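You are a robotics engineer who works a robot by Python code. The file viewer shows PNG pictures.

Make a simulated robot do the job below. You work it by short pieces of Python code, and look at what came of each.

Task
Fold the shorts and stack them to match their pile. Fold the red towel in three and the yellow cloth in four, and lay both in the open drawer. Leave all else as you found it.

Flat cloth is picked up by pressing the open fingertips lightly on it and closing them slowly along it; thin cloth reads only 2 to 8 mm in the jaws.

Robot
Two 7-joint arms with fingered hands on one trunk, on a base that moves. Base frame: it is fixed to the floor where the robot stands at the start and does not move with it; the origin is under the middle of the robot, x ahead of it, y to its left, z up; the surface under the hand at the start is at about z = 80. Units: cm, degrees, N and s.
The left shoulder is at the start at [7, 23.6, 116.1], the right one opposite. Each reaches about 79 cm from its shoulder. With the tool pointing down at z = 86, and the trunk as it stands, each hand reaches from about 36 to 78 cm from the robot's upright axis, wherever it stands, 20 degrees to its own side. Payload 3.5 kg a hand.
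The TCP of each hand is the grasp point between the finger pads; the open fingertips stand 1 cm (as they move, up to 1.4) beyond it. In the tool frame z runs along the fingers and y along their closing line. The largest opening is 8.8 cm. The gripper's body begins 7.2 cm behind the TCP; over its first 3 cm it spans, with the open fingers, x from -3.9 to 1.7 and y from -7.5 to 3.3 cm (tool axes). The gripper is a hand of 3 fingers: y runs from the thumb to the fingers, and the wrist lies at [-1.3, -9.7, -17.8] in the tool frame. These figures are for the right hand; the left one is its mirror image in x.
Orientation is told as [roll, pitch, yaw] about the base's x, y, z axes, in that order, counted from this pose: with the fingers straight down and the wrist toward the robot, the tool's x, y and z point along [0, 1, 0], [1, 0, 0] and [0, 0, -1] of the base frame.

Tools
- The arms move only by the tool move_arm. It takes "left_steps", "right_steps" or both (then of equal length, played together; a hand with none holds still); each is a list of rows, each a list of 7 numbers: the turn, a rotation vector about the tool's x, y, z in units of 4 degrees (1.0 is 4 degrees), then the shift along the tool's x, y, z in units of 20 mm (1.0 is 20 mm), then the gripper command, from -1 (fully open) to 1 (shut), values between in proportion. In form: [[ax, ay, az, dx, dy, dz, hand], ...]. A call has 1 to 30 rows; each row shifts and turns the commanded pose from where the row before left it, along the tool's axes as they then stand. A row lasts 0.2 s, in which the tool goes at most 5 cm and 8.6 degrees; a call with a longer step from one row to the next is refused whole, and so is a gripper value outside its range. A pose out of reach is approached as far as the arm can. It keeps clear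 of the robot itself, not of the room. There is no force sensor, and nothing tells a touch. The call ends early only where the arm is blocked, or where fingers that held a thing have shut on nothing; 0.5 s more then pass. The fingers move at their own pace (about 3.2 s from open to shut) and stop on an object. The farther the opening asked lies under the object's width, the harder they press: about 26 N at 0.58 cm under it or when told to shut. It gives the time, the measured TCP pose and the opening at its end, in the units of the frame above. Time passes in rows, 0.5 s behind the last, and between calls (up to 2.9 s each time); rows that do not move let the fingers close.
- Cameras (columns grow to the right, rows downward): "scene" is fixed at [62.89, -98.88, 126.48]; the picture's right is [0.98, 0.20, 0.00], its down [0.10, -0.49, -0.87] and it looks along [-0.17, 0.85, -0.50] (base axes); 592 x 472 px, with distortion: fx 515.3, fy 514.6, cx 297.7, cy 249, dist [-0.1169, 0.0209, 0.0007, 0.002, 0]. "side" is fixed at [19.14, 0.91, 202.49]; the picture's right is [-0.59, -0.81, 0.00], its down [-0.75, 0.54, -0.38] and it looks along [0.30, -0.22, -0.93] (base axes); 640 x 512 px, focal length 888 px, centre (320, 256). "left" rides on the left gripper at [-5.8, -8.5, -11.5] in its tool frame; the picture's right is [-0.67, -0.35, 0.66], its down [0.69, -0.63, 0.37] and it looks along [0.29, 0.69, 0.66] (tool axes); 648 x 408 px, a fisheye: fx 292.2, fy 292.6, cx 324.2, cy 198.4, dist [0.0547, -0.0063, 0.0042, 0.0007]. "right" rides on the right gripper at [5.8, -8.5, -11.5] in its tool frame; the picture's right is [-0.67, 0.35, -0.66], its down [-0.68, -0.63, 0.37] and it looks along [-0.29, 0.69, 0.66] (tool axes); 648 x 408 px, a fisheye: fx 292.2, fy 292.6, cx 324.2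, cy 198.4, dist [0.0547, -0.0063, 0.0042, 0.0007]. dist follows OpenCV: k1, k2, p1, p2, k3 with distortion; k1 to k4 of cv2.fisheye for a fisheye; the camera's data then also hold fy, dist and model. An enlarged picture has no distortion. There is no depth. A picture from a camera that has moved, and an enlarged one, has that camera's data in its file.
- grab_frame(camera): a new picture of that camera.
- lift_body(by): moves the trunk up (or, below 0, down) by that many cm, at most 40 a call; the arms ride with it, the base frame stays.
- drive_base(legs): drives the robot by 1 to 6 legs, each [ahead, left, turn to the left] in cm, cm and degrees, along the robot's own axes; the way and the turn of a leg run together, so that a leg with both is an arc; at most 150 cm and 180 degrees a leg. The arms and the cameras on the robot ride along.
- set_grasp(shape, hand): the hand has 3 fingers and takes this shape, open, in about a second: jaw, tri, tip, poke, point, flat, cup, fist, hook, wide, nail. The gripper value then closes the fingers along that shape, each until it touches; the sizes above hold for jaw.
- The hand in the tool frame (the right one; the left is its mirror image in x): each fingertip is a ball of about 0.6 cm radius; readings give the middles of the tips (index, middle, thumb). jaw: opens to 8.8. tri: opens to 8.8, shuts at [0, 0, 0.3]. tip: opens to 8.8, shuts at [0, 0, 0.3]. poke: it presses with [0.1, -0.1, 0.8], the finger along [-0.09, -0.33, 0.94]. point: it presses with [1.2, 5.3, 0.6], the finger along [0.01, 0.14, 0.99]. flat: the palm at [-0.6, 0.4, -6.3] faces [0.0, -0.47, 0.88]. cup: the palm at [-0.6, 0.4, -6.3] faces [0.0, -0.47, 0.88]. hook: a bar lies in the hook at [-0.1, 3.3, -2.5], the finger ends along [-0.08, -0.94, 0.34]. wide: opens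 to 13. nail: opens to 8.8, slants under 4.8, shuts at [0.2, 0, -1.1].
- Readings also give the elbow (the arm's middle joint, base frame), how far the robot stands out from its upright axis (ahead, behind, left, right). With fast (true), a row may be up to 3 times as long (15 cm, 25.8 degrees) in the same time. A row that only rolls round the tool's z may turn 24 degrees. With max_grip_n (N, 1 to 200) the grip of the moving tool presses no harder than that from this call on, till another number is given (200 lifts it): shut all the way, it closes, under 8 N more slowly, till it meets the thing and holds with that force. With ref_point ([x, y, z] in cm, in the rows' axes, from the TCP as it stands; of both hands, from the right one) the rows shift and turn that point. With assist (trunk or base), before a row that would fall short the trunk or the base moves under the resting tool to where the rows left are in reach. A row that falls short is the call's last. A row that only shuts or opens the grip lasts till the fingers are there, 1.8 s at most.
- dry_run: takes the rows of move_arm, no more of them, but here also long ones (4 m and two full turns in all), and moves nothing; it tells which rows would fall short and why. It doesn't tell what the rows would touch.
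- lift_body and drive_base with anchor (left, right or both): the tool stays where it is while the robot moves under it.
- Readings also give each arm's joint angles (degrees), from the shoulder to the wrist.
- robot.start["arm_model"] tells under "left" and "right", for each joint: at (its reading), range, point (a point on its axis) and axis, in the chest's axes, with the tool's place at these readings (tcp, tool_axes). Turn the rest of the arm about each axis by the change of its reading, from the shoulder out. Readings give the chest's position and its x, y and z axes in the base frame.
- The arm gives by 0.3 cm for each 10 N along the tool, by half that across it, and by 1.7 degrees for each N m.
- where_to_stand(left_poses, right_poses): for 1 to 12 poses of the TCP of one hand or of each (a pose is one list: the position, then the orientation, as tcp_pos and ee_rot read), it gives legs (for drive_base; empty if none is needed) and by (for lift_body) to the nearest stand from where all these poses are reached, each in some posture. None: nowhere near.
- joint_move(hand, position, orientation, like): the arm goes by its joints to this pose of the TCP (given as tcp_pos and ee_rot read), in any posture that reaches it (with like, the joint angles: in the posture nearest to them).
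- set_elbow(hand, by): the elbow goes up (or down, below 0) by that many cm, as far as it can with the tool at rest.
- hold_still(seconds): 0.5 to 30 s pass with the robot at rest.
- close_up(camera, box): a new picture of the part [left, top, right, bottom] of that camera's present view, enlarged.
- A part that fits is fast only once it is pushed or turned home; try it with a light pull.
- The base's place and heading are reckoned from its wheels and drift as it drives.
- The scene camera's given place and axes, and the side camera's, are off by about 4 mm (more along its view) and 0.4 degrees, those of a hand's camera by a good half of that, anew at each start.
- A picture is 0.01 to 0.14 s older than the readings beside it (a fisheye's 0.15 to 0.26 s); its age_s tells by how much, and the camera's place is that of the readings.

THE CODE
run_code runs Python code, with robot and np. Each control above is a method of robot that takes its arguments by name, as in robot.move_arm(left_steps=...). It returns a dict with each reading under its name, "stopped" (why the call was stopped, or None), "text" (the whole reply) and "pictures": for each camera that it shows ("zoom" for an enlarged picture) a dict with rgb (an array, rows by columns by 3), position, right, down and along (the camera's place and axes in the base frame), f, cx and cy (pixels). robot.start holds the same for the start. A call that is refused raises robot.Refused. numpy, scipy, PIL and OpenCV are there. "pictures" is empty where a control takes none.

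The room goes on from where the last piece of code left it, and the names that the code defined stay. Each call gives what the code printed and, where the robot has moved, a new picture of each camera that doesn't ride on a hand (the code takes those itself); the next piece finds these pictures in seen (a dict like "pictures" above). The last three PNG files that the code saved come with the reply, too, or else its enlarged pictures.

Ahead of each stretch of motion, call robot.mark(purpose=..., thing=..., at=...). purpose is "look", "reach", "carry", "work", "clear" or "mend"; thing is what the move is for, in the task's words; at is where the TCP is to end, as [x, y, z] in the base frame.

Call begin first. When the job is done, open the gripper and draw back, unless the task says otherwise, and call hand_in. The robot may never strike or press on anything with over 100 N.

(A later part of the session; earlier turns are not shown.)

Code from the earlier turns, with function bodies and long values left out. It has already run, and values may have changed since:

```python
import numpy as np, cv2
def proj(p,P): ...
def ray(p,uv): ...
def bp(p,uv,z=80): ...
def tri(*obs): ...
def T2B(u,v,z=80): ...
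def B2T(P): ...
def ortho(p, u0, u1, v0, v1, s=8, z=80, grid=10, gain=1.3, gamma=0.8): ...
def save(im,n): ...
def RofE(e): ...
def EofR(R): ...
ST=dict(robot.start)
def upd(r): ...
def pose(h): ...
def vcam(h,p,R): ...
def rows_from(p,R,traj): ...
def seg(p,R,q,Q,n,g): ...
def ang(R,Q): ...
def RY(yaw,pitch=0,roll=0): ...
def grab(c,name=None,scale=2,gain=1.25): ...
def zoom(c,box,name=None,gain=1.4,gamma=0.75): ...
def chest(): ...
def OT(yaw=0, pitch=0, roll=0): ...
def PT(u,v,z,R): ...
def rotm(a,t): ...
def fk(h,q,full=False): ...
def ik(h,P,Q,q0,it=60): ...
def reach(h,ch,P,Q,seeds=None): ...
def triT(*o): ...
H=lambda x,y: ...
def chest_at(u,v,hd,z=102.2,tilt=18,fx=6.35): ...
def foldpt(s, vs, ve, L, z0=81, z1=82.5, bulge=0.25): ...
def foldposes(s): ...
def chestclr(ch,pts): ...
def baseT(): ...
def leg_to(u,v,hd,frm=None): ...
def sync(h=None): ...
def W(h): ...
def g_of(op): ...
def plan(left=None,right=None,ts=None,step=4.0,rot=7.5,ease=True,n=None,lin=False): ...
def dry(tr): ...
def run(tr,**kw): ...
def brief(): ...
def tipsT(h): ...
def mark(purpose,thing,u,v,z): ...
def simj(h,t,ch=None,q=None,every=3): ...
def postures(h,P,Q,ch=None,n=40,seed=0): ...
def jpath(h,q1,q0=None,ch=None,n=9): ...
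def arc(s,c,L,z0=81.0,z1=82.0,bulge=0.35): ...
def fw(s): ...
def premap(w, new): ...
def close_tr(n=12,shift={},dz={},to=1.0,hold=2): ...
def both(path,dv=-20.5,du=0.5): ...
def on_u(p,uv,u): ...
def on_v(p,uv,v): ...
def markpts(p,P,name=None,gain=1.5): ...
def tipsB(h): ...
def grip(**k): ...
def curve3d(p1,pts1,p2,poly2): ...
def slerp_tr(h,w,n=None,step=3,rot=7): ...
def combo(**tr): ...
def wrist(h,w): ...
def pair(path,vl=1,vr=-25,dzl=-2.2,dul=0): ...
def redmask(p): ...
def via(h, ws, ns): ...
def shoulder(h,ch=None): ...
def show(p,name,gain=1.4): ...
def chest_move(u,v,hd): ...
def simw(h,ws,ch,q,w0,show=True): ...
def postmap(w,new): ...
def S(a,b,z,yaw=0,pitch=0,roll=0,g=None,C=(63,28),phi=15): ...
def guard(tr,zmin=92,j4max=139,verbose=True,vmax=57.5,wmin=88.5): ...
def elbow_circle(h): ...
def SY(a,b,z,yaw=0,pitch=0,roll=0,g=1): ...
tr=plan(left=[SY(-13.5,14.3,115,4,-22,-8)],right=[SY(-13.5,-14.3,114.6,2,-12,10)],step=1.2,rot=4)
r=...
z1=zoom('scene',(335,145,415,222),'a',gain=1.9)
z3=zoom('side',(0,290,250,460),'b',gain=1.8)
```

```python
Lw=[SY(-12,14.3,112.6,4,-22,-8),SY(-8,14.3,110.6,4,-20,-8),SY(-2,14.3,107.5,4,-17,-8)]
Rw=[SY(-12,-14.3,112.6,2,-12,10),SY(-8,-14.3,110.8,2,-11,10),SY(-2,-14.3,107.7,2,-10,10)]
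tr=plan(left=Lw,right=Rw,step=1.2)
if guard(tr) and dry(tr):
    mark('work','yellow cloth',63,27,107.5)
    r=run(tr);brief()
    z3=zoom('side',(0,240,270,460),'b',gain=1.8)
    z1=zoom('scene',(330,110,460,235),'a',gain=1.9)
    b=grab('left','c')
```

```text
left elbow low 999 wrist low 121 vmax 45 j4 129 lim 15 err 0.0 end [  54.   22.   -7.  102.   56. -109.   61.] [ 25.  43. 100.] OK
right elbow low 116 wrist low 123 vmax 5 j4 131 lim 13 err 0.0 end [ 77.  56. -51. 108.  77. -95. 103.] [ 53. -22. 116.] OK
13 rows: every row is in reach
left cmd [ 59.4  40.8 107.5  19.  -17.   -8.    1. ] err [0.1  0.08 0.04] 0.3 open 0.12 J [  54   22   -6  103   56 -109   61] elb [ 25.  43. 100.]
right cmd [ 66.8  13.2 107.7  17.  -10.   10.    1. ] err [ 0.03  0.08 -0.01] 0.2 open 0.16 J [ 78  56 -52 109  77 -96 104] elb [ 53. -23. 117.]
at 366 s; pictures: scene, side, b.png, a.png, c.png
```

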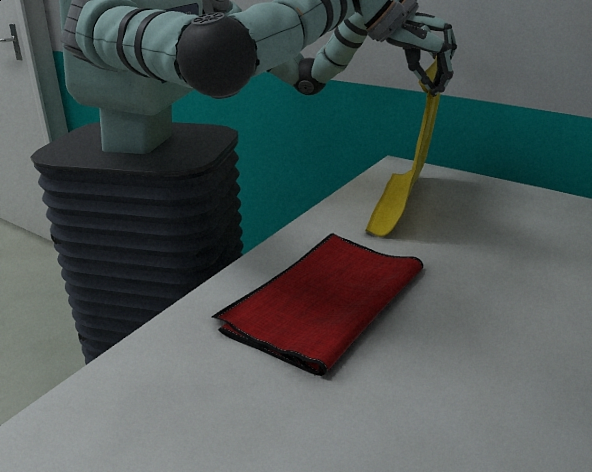

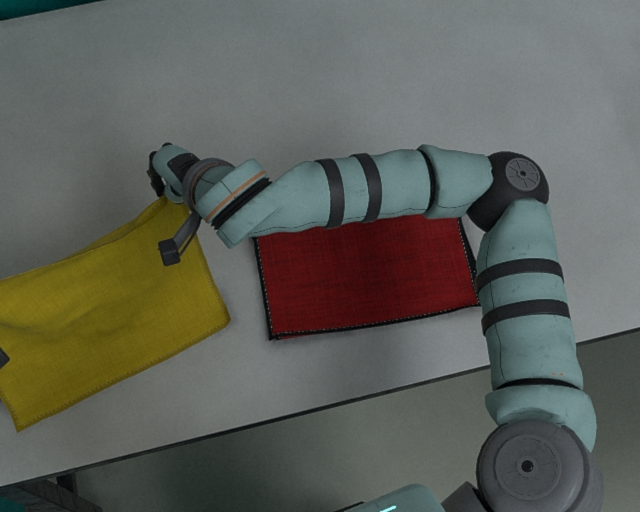

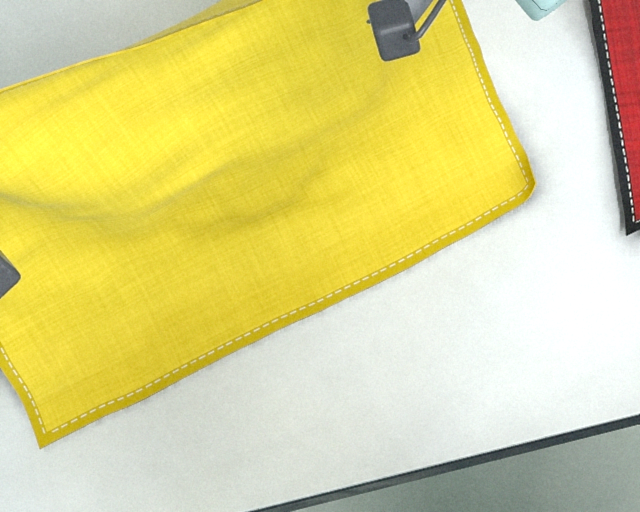

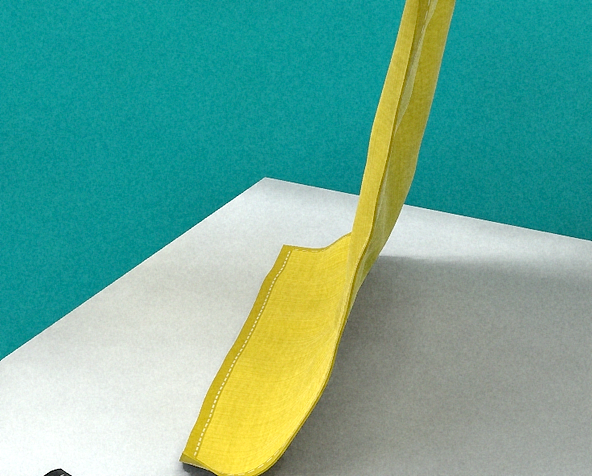

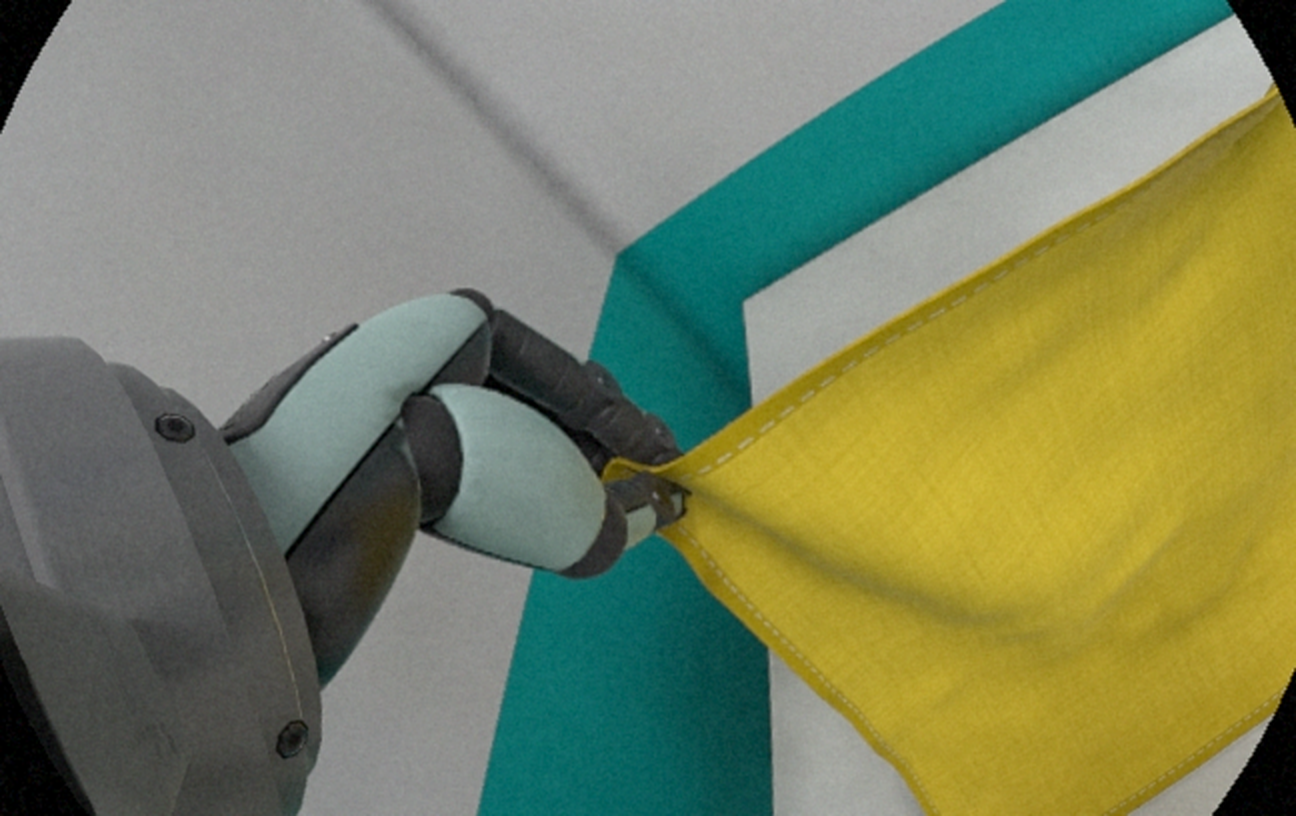

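```python
def toS(P,C=(65,27.5),phi=15):
    f=np.radians(phi);P=np.atleast_2d(P);d=P[:,:2]-C;return np.c_[d@[np.cos(f),np.sin(f)],d@[-np.sin(f),np.cos(f)]].round(2)
pts=B2T(bp(z3,[(41,448),(290,322),(529,203),(536,185)],80.3));print(pts.round(1),toS(pts))
zd=zoom('scene',(355,205,405,245),'a',gain=1.9)
zr=zoom('right',(60,250,300,408),'b')
ar=grab('right','c')
```

```text
[[50.4 42.5 80.3]
 [54.3 27.  80.3]
 [58.1 11.4 80.3]
 [59.2 10.8 80.3]] [[-10.26  18.26]
 [-10.48   2.27]
 [-10.81 -13.74]
 [ -9.98 -14.65]]
at 369 s; pictures: a.png, b.png, c.png
```

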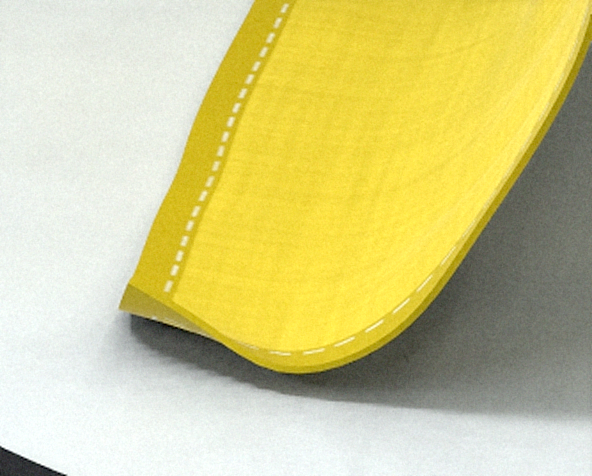

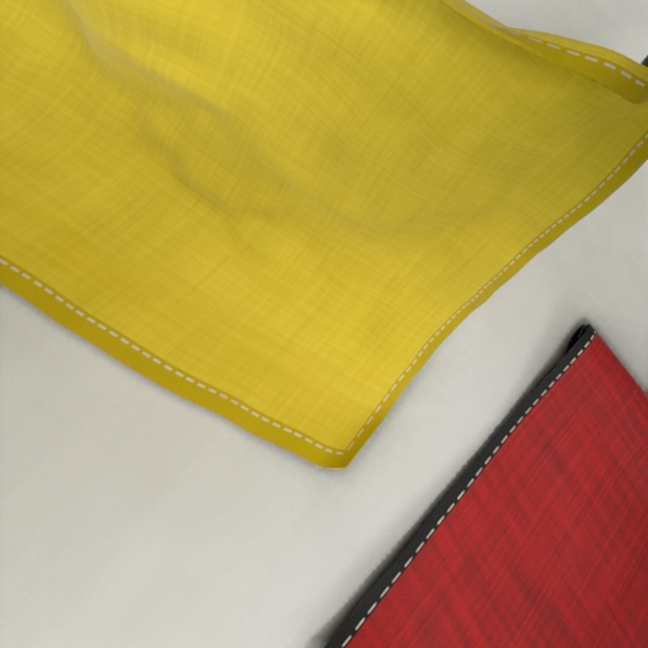

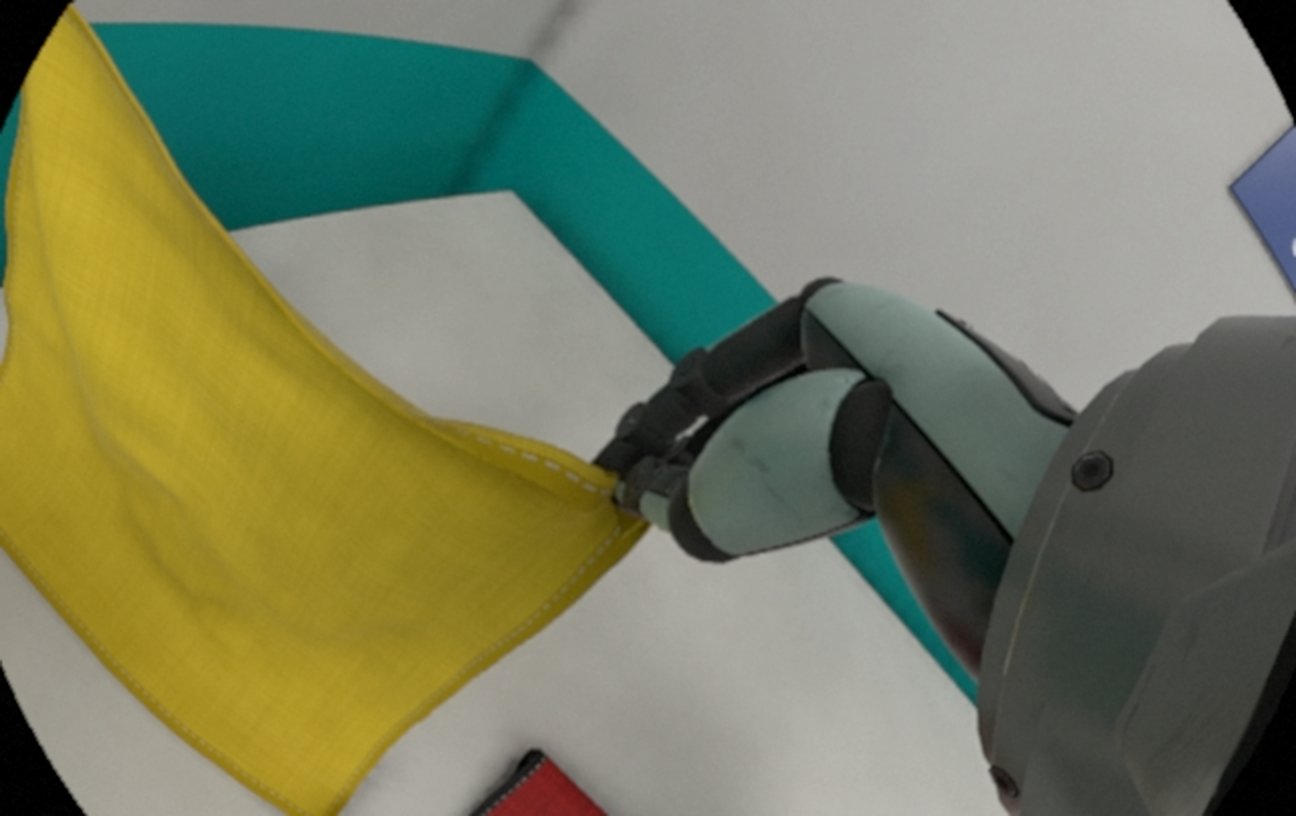

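```python
p=B2T(bp(zr,[(346,467),(320,466),(160,381),(0,286)],80.4));print(p.round(1),toS(p))
p=B2T(bp(zr,[(346,467)],81.0));print(p.round(1),toS(p))
print('red corner arm',B2T(bp(zr,[(586,325)],81.8)).round(1))
s=grab('side');zz=zoom('side',(230,210,290,260),'a',gain=1.8)
print('D fixed',triT((zd,(131,283)),(z3,(529,203))),triT((zd,(131,283)),(zr,(346,467))))
bl=grab('left');zl=zoom('left',(430,300,648,408),'b')
print(B2T(bp(zl,[(647,300)],80.3)))
```

```text
[[59.1  9.7 80.4]
 [58.5 10.7 80.4]
 [56.1 19.  80.4]
 [54.  26.9 80.4]] [[-10.28 -15.7 ]
 [-10.67 -14.56]
 [-10.84  -5.88]
 [-10.74   2.26]]
[[59.1  9.7 81. ]] [[-10.32 -15.62]]
red corner arm [[72.   4.2 81.8]]
D fixed ([58.3, 11.6, 80.5], [0.3, 0.3]) ([59.2, 9.9, 81.6], [0.19, 0.19])
[[52.06 23.81 80.3 ]]
at 373 s; pictures: a.png, b.png
```

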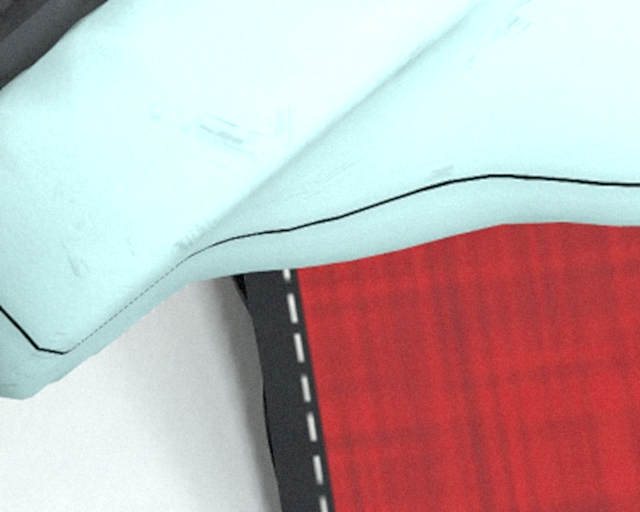

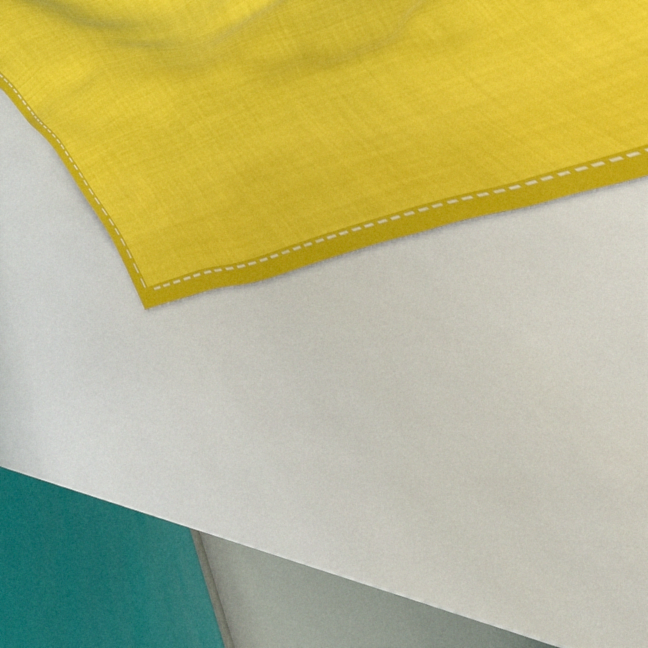

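```python
p=B2T(bp(zl,[(146,309),(400,240),(647,175),(100,228),(62,160)],80.3));print(p.round(1),toS(p))
g1=zoom('left',(280,200,380,300),'a');g2=zoom('right',(260,200,360,300),'b');g3=zoom('scene',(400,50,470,120),'c',gain=2)
```

```text
[[50.5 41.7 80.3]
 [53.6 29.3 80.3]
 [55.7 20.6 80.3]
 [53.8 43.  80.3]
 [57.5 44.3 80.3]] [[-10.33  17.52]
 [-10.56   4.75]
 [-10.78  -4.24]
 [ -6.79  17.84]
 [ -2.92  18.14]]
at 376 s; pictures: a.png, b.png, c.png
```

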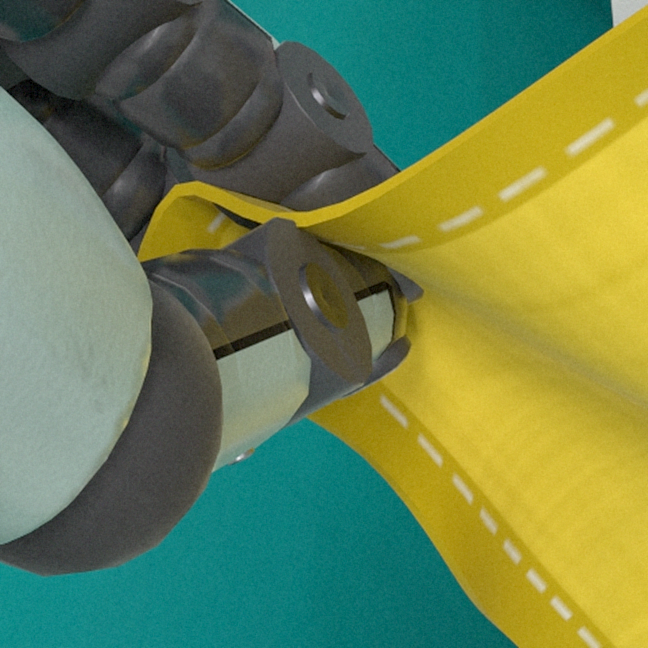

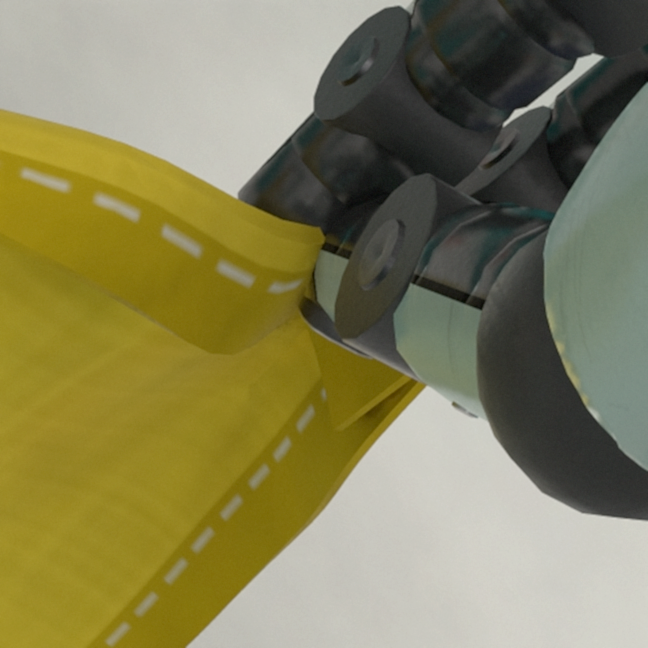

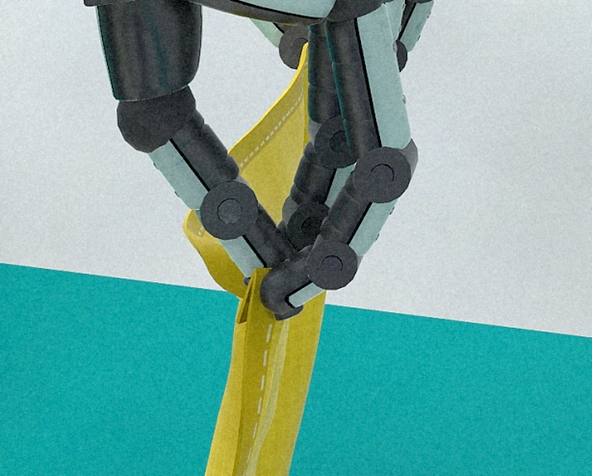

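```python
Lw=[SY(3,14.8,101.8,3,-14,-8),SY(7,15.1,96.5,2,-12,-8),SY(1.5,15.2,92.5,1,-18,-9),SY(-5.3,15.3,87.3,0,-26,-10),SY(-8.2,15.3,83.0,0,-30,-10)]
Rw=[SY(3,-13.9,102,2,-8,10),SY(7,-13.7,96.7,2,-6,10),SY(1.5,-13.7,92.7,2,-8,11),SY(-5.3,-13.6,87.5,2,-10,12),SY(-8.2,-13.6,83.4,2,-10,12)]
tr=plan(left=Lw,right=Rw,step=1.7)
if guard(tr) and dry(tr):
    mark('work','yellow cloth',57,26,83.2)
    r=run(tr);brief()
    b=grab('left','b');a=grab('right','a')
    z1=zoom('scene',(340,140,490,260),'c',gain=1.9)
```

```text
left elbow low 999 wrist low 93 vmax 44 j4 103 lim 41 err 0.0 end [ 15.  22. -16. 103.  22. -43.  34.] [ 7. 40. 89.] OK
right elbow low 102 wrist low 99 vmax 9 j4 110 lim 34 err 0.0 end [ 47.  46. -61. 110.  34. -78. 110.] [ 48. -25. 102.] OK
22 rows: every row is in reach
left cmd [ 53.1  40.2  83.   15.  -30.  -10.    1. ] err [ 0.07  0.05 -0.05] 0.3 open 0.08 J [ 15  22 -15 103  23 -42  33] elb [ 7. 39. 89.]
right cmd [ 60.6  12.2  83.4  17.  -10.   12.    1. ] err [-0.02  0.09  0.07] 0.2 open 0.16 J [ 47  46 -60 111  34 -80 109] elb [ 48. -25. 101.]
at 384 s; pictures: scene, side, b.png, a.png, c.png
```

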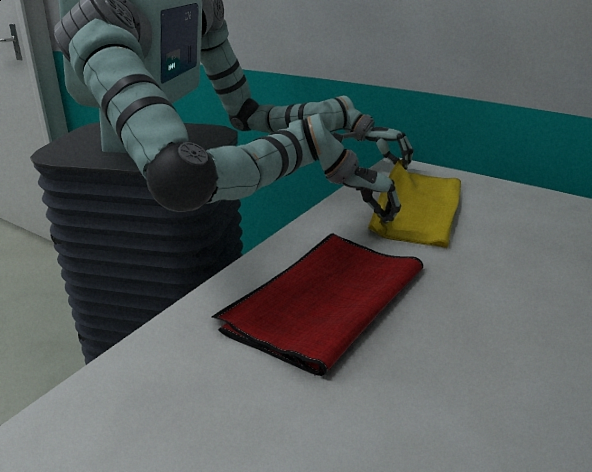

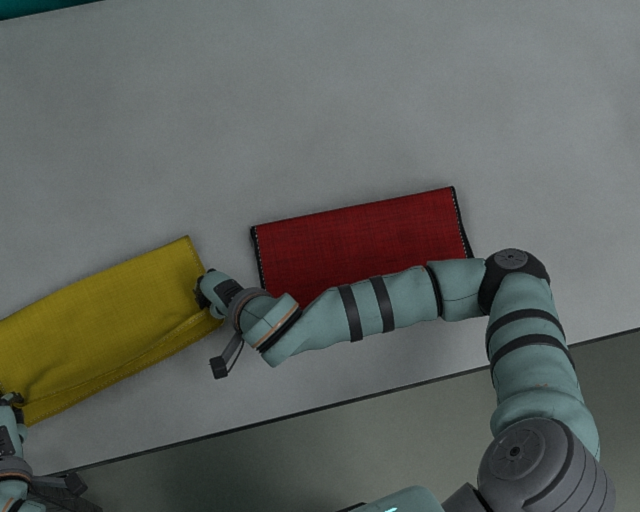

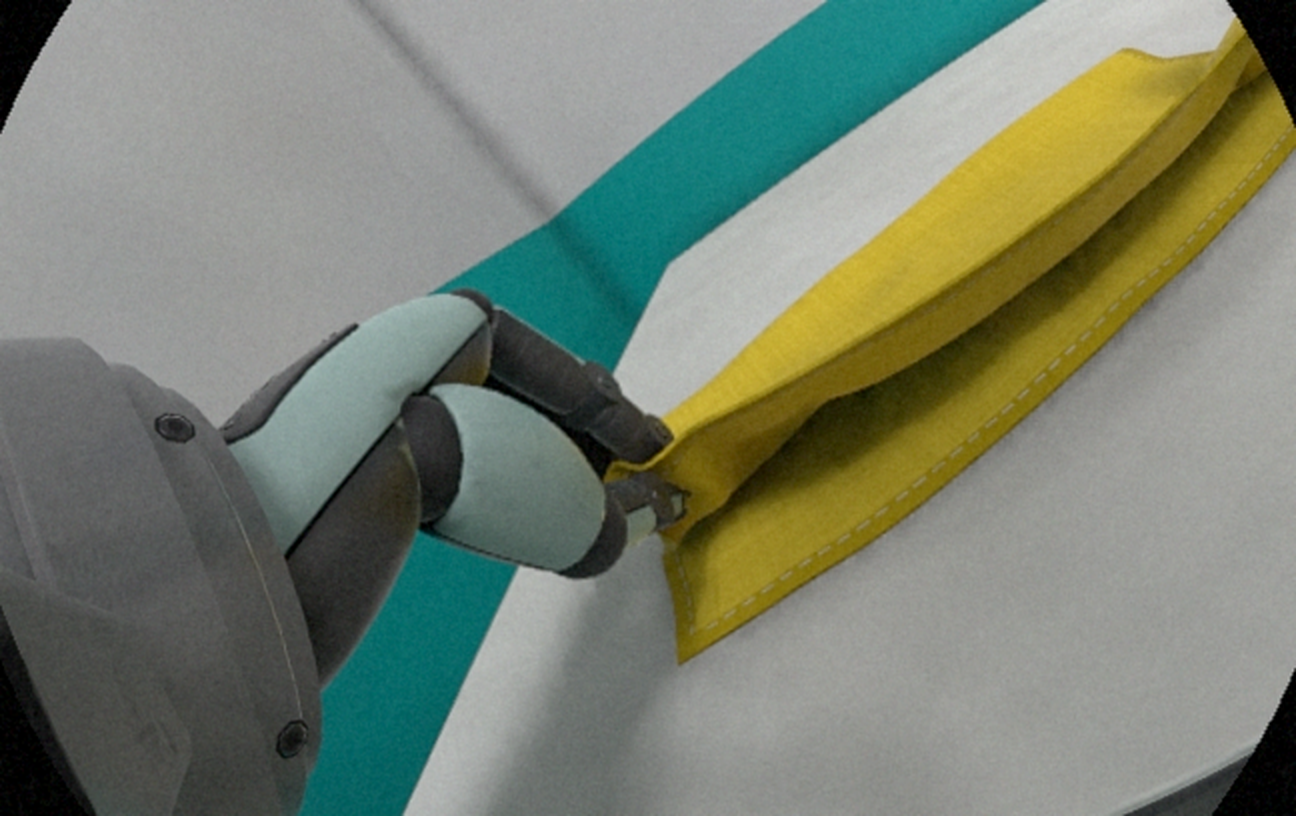

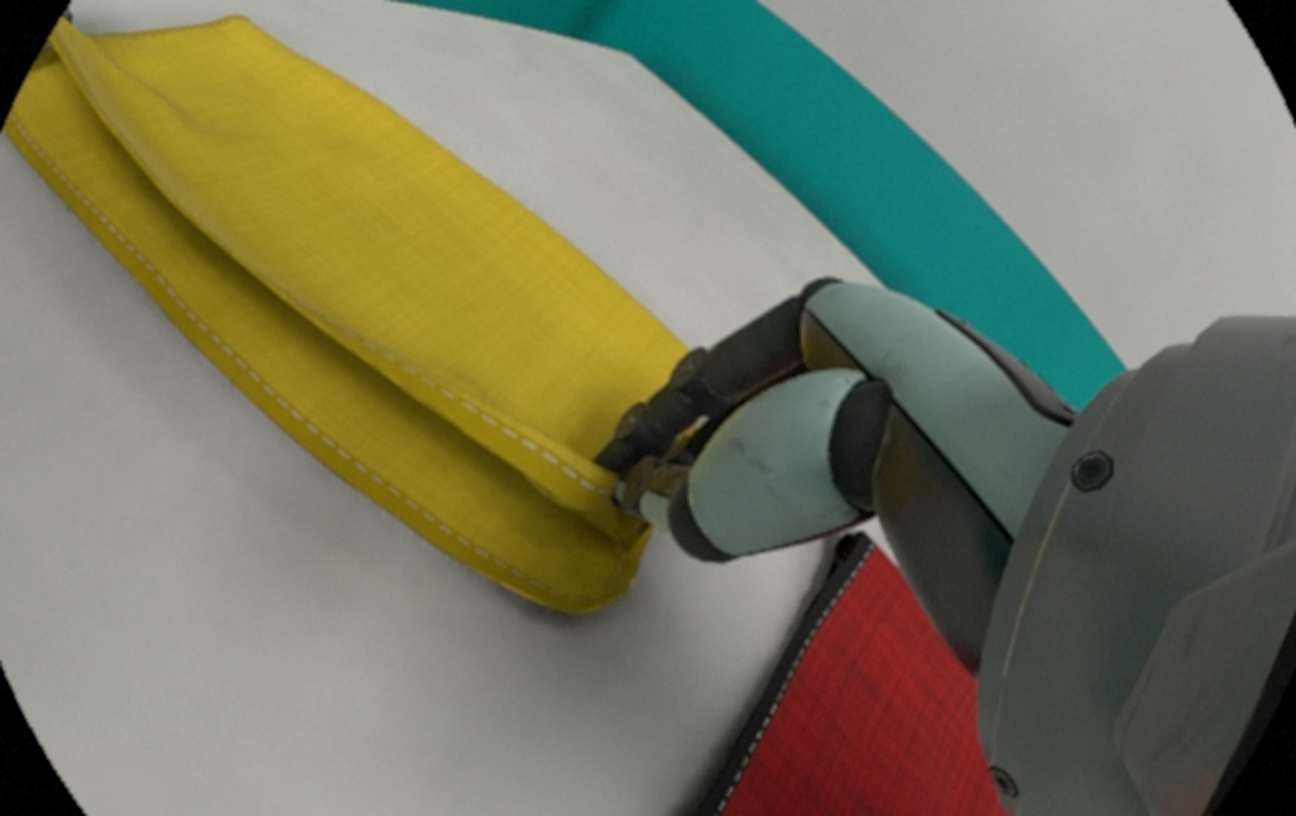

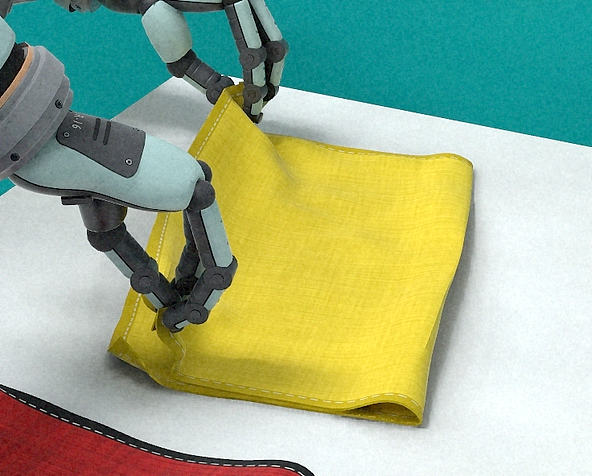

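```python
zs=zoom('side',(0,220,250,440))
def orthoS(p,a0,a1,b0,b1,s=20,z=80.5,C=(65,27.5),phi=15,gain=1.7,off=(0,0)):
    Wd=int((b1-b0)*s);Hh=int((a1-a0)*s);bb,aa=np.meshgrid(b1-(np.arange(Wd)+.5)/s,a1-(np.arange(Hh)+.5)/s);f=np.radians(phi)
    uu=C[0]+off[0]+aa*np.cos(f)-bb*np.sin(f);vv=C[1]+off[1]+aa*np.sin(f)+bb*np.cos(f)
    m=proj(p,T2B(uu,vv,z)).astype(np.float32);im=cv2.remap(p['rgb'],m[...,0],m[...,1],cv2.INTER_CUBIC)
    im=np.ascontiguousarray(np.clip(255*((im/255.)**0.8)*gain,0,255).astype(np.uint8));o=im.copy()
    for a in np.arange(np.ceil(a0/5)*5,a1,5): y=int((a1-a)*s);cv2.line(o,(0,y),(Wd,y),(0,120,255),1)
    for b in np.arange(np.ceil(b0/5)*5,b1,5): x=int((b1-b)*s);cv2.line(o,(x,0),(x,Hh),(0,120,255),1)
    im=cv2.addWeighted(im,.65,o,.35,0)
    for a in np.arange(np.ceil(a0/5)*5,a1,5): cv2.putText(im,'%g'%a,(2,int((a1-a)*s)-2),0,.45,(255,0,255),1)
    for b in np.arange(np.ceil(b0/5)*5,b1,5): cv2.putText(im,'%g'%b,(int((b1-b)*s)+2,12),0,.45,(255,0,255),1)
    return im
save(orthoS(zs,-15,12,-20,22,s=24,off=(0,0.8)),'a')
print(toS(B2T(bp(b,[H(680,664),H(950,480),H(1150,298)],80.3))),toS(B2T(bp(a,[H(540,605),H(400,520),H(200,350)],80.3))))
print('fold',toS(B2T(bp(a,[H(232,18),H(400,115),H(600,270),H(680,342)],81.3))))
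zd=zoom('right',(230,240,350,330),'b');zd2=zoom('scene',(360,205,410,245),'c',gain=2)
```

```text
[[-10.54  17.49]
 [-10.72   9.48]
 [-10.63   2.33]] [[-10.27 -13.51]
 [-10.74  -9.09]
 [-10.86  -1.53]]
fold [[  2.99  15.88]
 [  5.02   4.44]
 [  4.76  -8.29]
 [  4.12 -13.18]]
at 384 s; pictures: a.png, b.png, c.png
```

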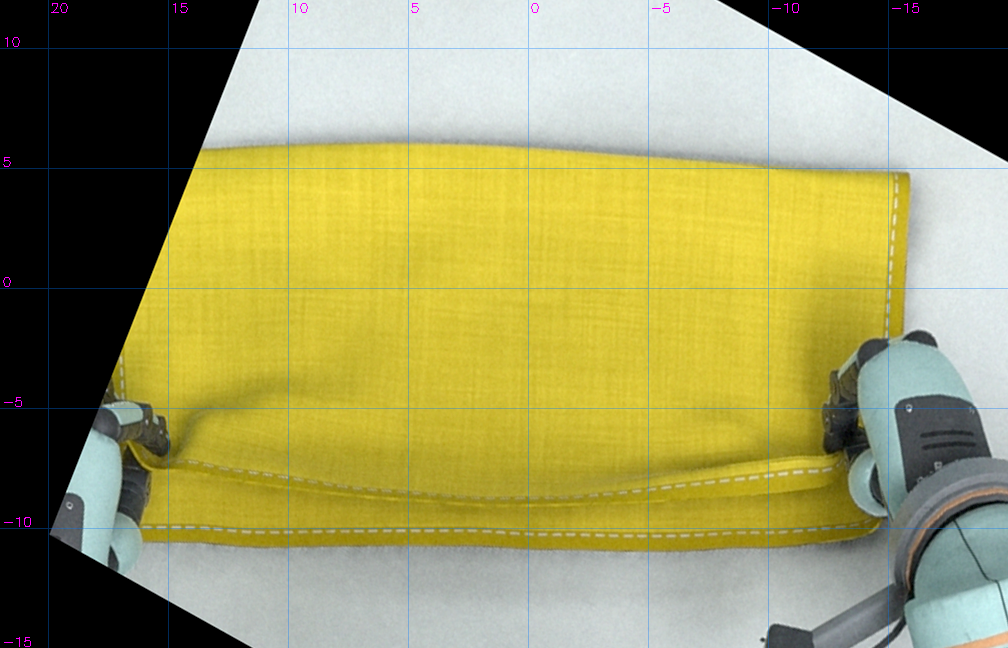

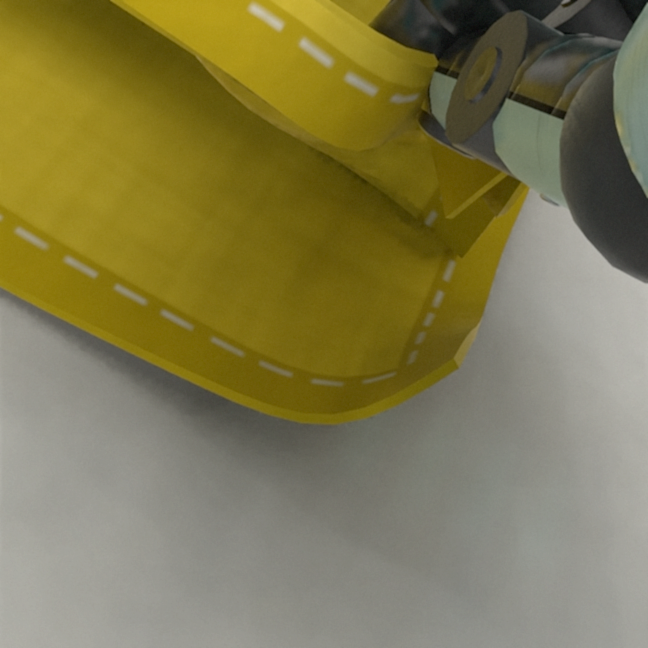

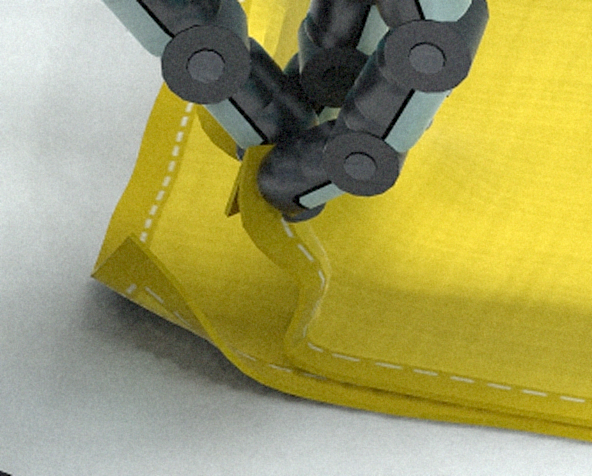

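```python
def chest_for(u,v,hd,z):
    t=np.interp(z,[102.2,105.9,116.9],[18,15.2,6.8]);fx=np.interp(z,[102.2,105.9,116.9],[6.35,4.9,0.9]);return chest_at(u,v,hd,z,t,fx)
print(chest_for(*baseT(),116.9)[0]-chest()[0])
Rw=[SY(2,11,90,55,-8,0),SY(3.5,15.8,81,62,-5,0),SY(3.5,10,92,80,-10,0),SY(3.5,0.8,96,90,-15,0),SY(3.5,-14,83,100,-30,0)]
Lw=[SY(-9,16,90,-45,-8,0),SY(-9,15.8,81,-60,-5,0),SY(-9,10,92,-75,0,0),SY(-9,0.8,96,-85,5,0),SY(-9,-14,83,-92,12,0)]
for st in [(15.5,5,30,116.9),(15.5,3,30,110)]:
    print(st);chn=chest_for(*st)
    simw('right',Rw,chn,ST['right_joint angles'],W('right')[:6]+[8,8,8,20,0,0]);simw('left',Lw,chn,ST['left_joint angles'],W('left')[:6]+[0,0,8,0,10,0])
```

```text
[ 0.35  0.07 -0.08]
(15.5, 5, 30, 116.9)
r [64 39 90 70 -8  0] q [ 77  28 -71  78  65 -52  48] elb [ 60  -2 110] vmax -2 zl 108 j4 109 e 0.0
r [64 44 81 77 -5  0] q [ 76   8 -72  39  83 -38   9] elb [ 54   7 106] vmax 7 zl 106 j4 71 e 0.0
r [ 66  38  92  95 -10   0] q [ 76  28 -63  66 103 -51  -9] elb [ 60  -2 110] vmax 4 zl 107 j4 66 e 0.0
r [ 68  29  96 105 -15   0] q [ 68  43 -53  77 121 -60 -26] elb [ 62 -10 109] vmax -4 zl 109 j4 77 e 0.0
r [ 72  15  83 115 -30   0] q [ 46  42 -36  55 151 -85 -70] elb [ 58 -16 101] vmax -12 zl 101 j4 77 e 0.0
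l [ 52  41  90 -30  -8   0] q [ 37  40 -25 105  88 -80   5] elb [15 51 98] vmax 51 zl 999 j4 119 e 0.0
l [ 52  40  81 -45  -5   0] q [ 37  34 -29  88  95 -79 -23] elb [17 49 96] vmax 51 zl 999 j4 102 e 0.0
l [ 54  35  92 -60   0   0] q [ 54  35 -36  94 110 -96 -10] elb [ 23  51 102] vmax 51 zl 999 j4 94 e 0.0
l [ 56  26  96 -70   5   0] q [  67   25  -44   90  113 -101   -2] elb [ 30  47 106] vmax 50 zl 999 j4 94 e 0.0
l [ 60  12  83 -77  12   0] q [ 68  -4 -54  59  91 -89 -17] elb [ 35  32 103] vmax 45 zl 103 j4 87 e 0.0
(15.5, 3, 30, 110)
r [64 39 90 70 -8  0] q [ 83  29 -60  84  70 -68  53] elb [ 63  -2 104] vmax -2 zl 103 j4 116 e 0.0
r [64 44 81 77 -5  0] q [ 82  14 -63  57  73 -53  26] elb [ 58   4 101] vmax 4 zl 101 j4 79 e 0.0
r [ 66  38  92  95 -10   0] q [ 83  30 -54  73  98 -62   4] elb [ 63  -2 104] vmax 3 zl 101 j4 73 e 0.0
r [ 68  29  96 105 -15   0] q [ 76  45 -44  84 117 -70 -11] elb [ 65 -11 104] vmax -5 zl 104 j4 84 e 0.0
r [ 72  15  83 115 -30   0] q [ 47  48 -27  75 144 -82 -55] elb [ 60 -20  94] vmax -13 zl 94 j4 86 e 0.0
l [ 52  41  90 -30  -8   0] q [ 44  42 -14 113  98 -96  16] elb [18 52 92] vmax 52 zl 999 j4 128 e 0.0
l [ 52  40  81 -45  -5   0] q [ 40  36 -17 100 100 -96 -10] elb [18 49 89] vmax 51 zl 999 j4 110 e 0.0
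l [ 54  35  92 -60   0   0] q [  61   39  -26  101  119 -109    3] elb [26 51 96] vmax 51 zl 999 j4 102 e 0.0
l [ 56  26  96 -70   5   0] q [  76   29  -36   96  123 -113   10] elb [ 33  47 101] vmax 51 zl 999 j4 101 e 0.0
l [ 60  12  83 -77  12   0] q [  74    2  -48   75   97 -104   -1] elb [37 34 96] vmax 46 zl 96 j4 95 e 0.0
at 384 s; pictures: none, as the robot has not moved
```

```python
g=g_of(2.8)
mark('clear','yellow cloth',55,26,88)
tr=plan(left=[SY(-7.9,15.4,82.3,0,-26,-10,1)],right=[SY(-7.6,-13.7,82.2,2,-8,12,1)],n=2,ease=False)
t2={h:[(t[-1][0],t[-1][1],1+(g-1)*k/5) for k in range(1,6)] for h,t in tr.items()}
r=run({h:tr[h]+t2[h] for h in tr});brief()
b=grab('left','b');a=grab('right','a')
z1=zoom('scene',(340,140,490,260),'c',gain=1.9)
```

```text
left cmd [ 53.4  40.3  82.3  15.  -26.  -10.    0.4] err [ 0.06  0.02 -0.02] 0.4 open 2.54 J [ 17  22 -16 102  26 -47  34] elb [ 8. 40. 89.]
right cmd [61.2 12.3 82.2 17.  -8.  12.   0.4] err [-0.03  0.08  0.06] 0.3 open 2.65 J [ 47  45 -60 108  36 -77 108] elb [ 48. -24. 101.]
at 387 s; pictures: scene, side, b.png, a.png, c.png
```

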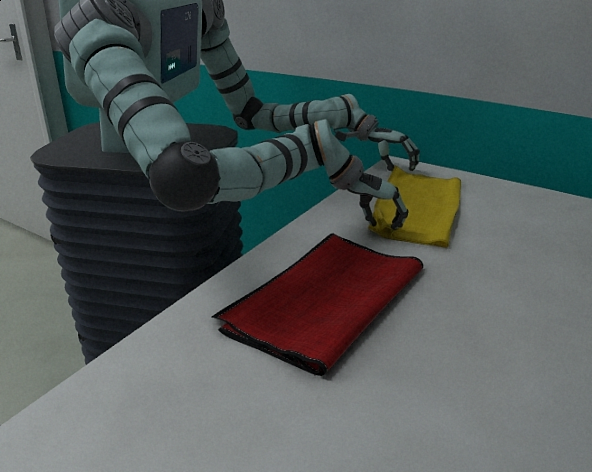

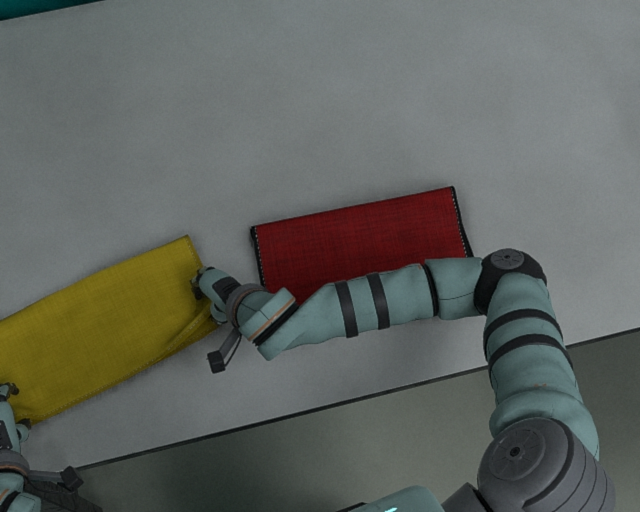

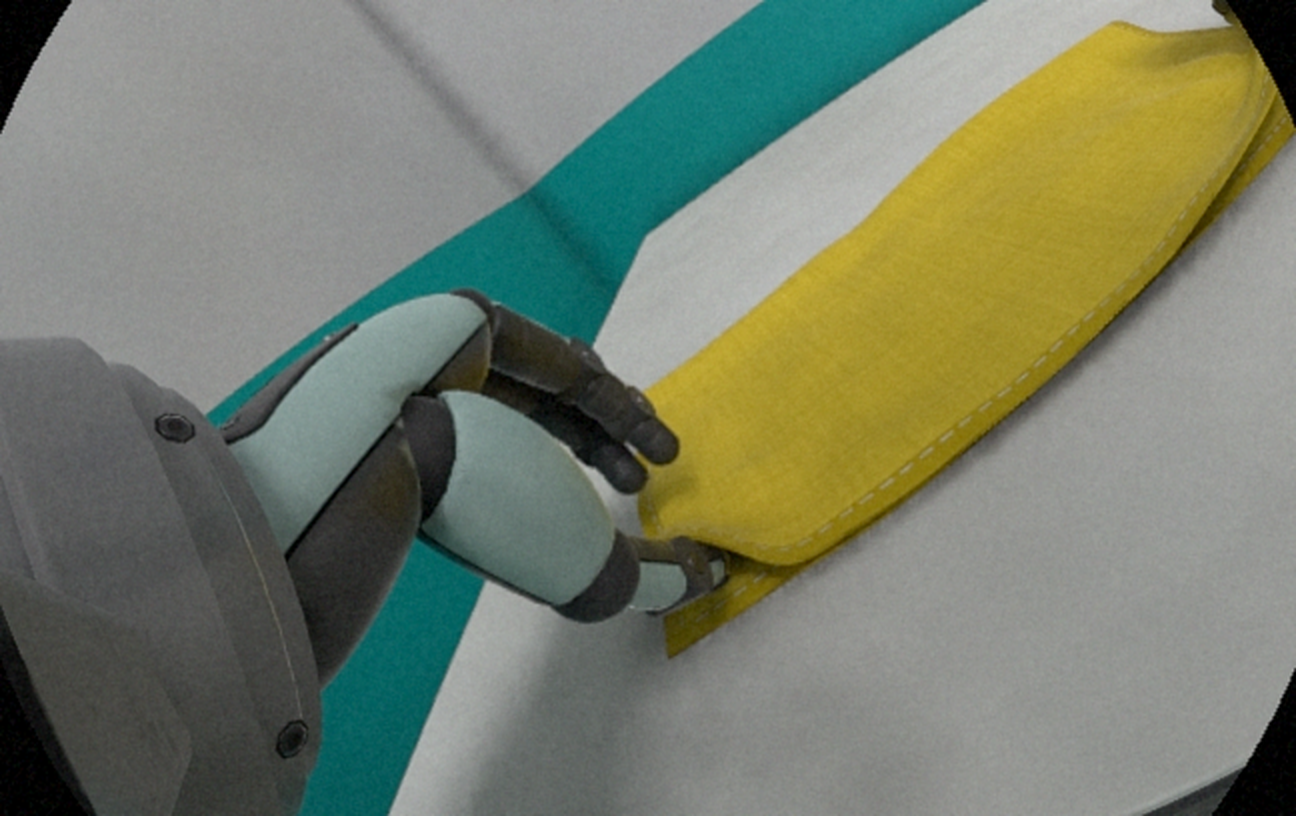

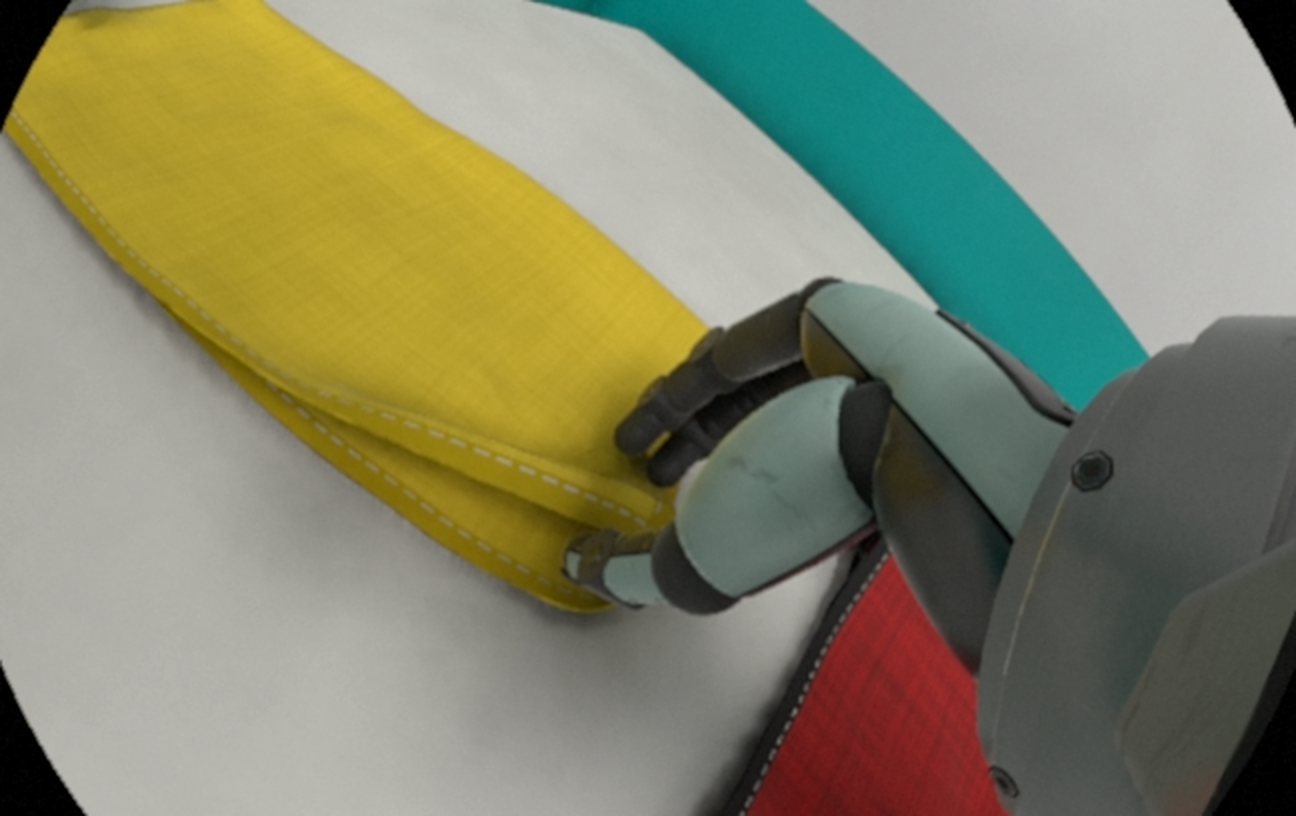

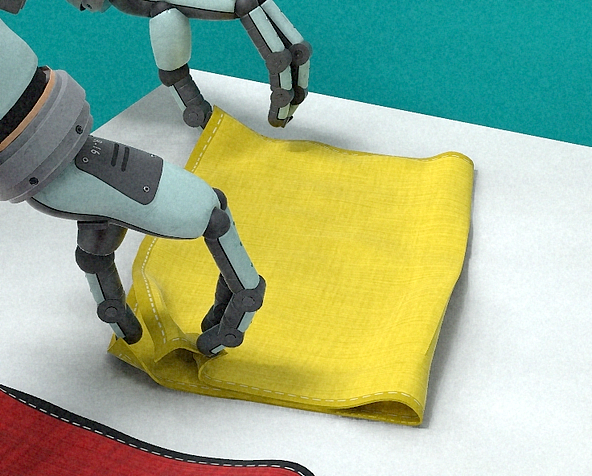

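```python
zd=zoom('right',(250,200,370,320),'b');zd2=zoom('scene',(360,200,420,248),'c',gain=2)
zs=zoom('side',(150,265,240,345),'a',gain=1.9);print(toS(tipsT('right')),tipsT('right'),toS(tipsT('left')),tipsT('left'))
```

```text
[[ -5.6  -12.95]
 [ -5.62 -14.36]
 [ -9.6  -13.64]] [[62.95 13.54 82.39]
 [63.29 12.17 82.05]
 [59.26 11.84 81.72]] [[-6.02 14.75]
 [-5.74 16.23]
 [-9.53 15.33]] [[55.37 40.19 82.85]
 [55.25 41.69 82.79]
 [51.83 39.84 81.13]]
at 387 s; pictures: b.png, c.png, a.png
```

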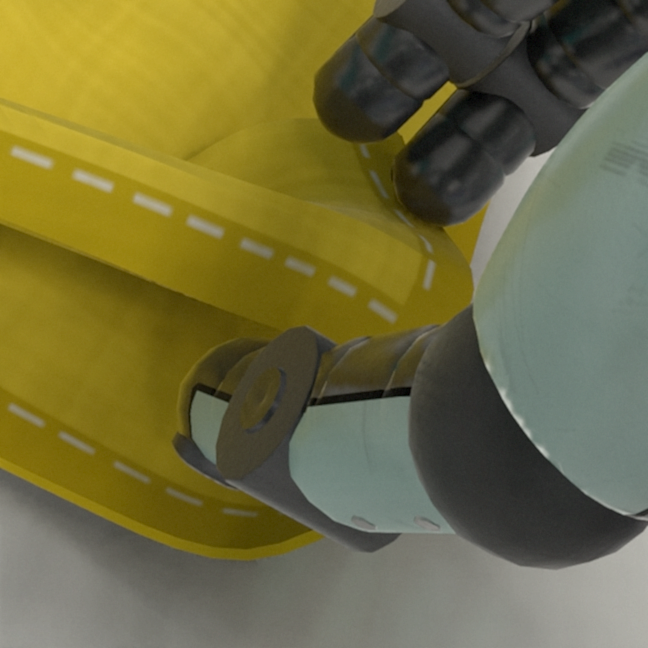

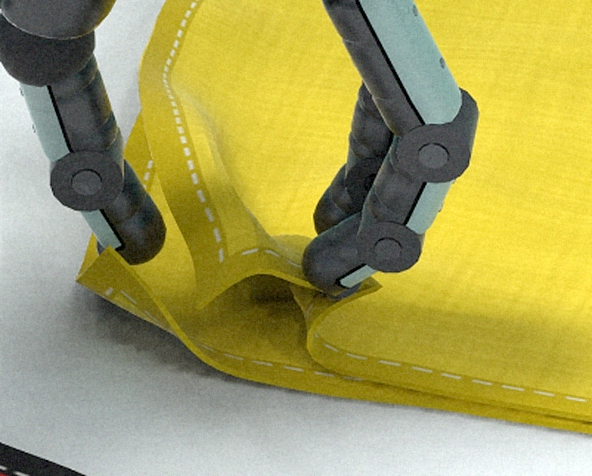

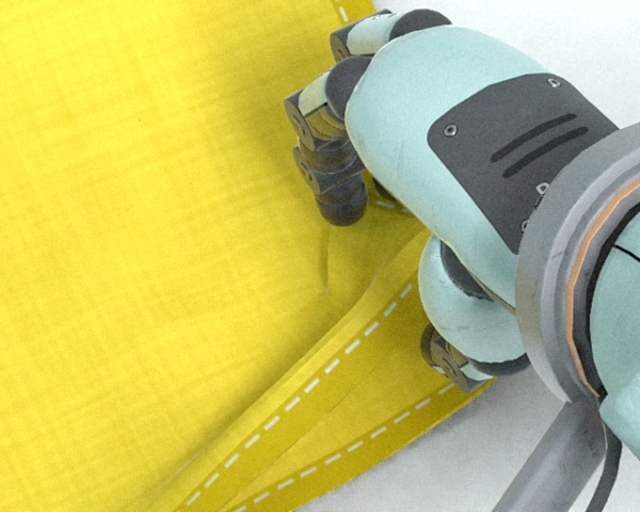

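```python
g=g_of(2.8)
Rw=[SY(-8.0,-13.6,82.05,2,5,4,g),SY(-9.6,-13.8,81.85,2,6,3,g),SY(-11.2,-14.0,81.75,2,6,3,g),SY(-12.2,-14.0,84.5,2,4,3,g)]
Lw=[SY(-8.4,16.5,82.4,0,-25,-10,g),SY(-9.0,18,82.6,0,-24,-10,g),SY(-9.4,19.2,83.2,0,-22,-10,g),SY(-9.4,19.4,86,-5,-18,-8,g)]
tr=plan(left=Lw,right=Rw,step=0.9,rot=5)
if guard(tr) and dry(tr):
    mark('work','yellow cloth',*Rw[-1][:3])
    r=run(tr);brief()
    zd2=zoom('scene',(340,150,480,260),'c',gain=1.9)
    b=grab('left','b');a=grab('right','a')
```

```text
left elbow low 999 wrist low 94 vmax 46 j4 106 lim 38 err 0.0 end [ 21.  34. -15. 106.  47. -62.  36.] [ 8. 46. 93.] OK
right elbow low 102 wrist low 98 vmax 8 j4 113 lim 31 err 0.0 end [ 54.  45. -62. 113.  61. -99. 112.] [ 50. -22. 104.] OK
12 rows: every row is in reach
left cmd [ 50.9  43.8  86.   10.  -18.   -8.    0.4] err [-0.02  0.09 -0.04] 0.3 open 2.54 J [ 21  35 -15 106  48 -62  36] elb [ 8. 46. 93.]
right cmd [56.8 10.8 84.5 17.   4.   3.   0.4] err [0.02 0.11 0.05] 0.2 open 2.81 J [  54   45  -62  114   61 -100  113] elb [ 50. -22. 104.]
at 390 s; pictures: scene, side, c.png, b.png, a.png
```

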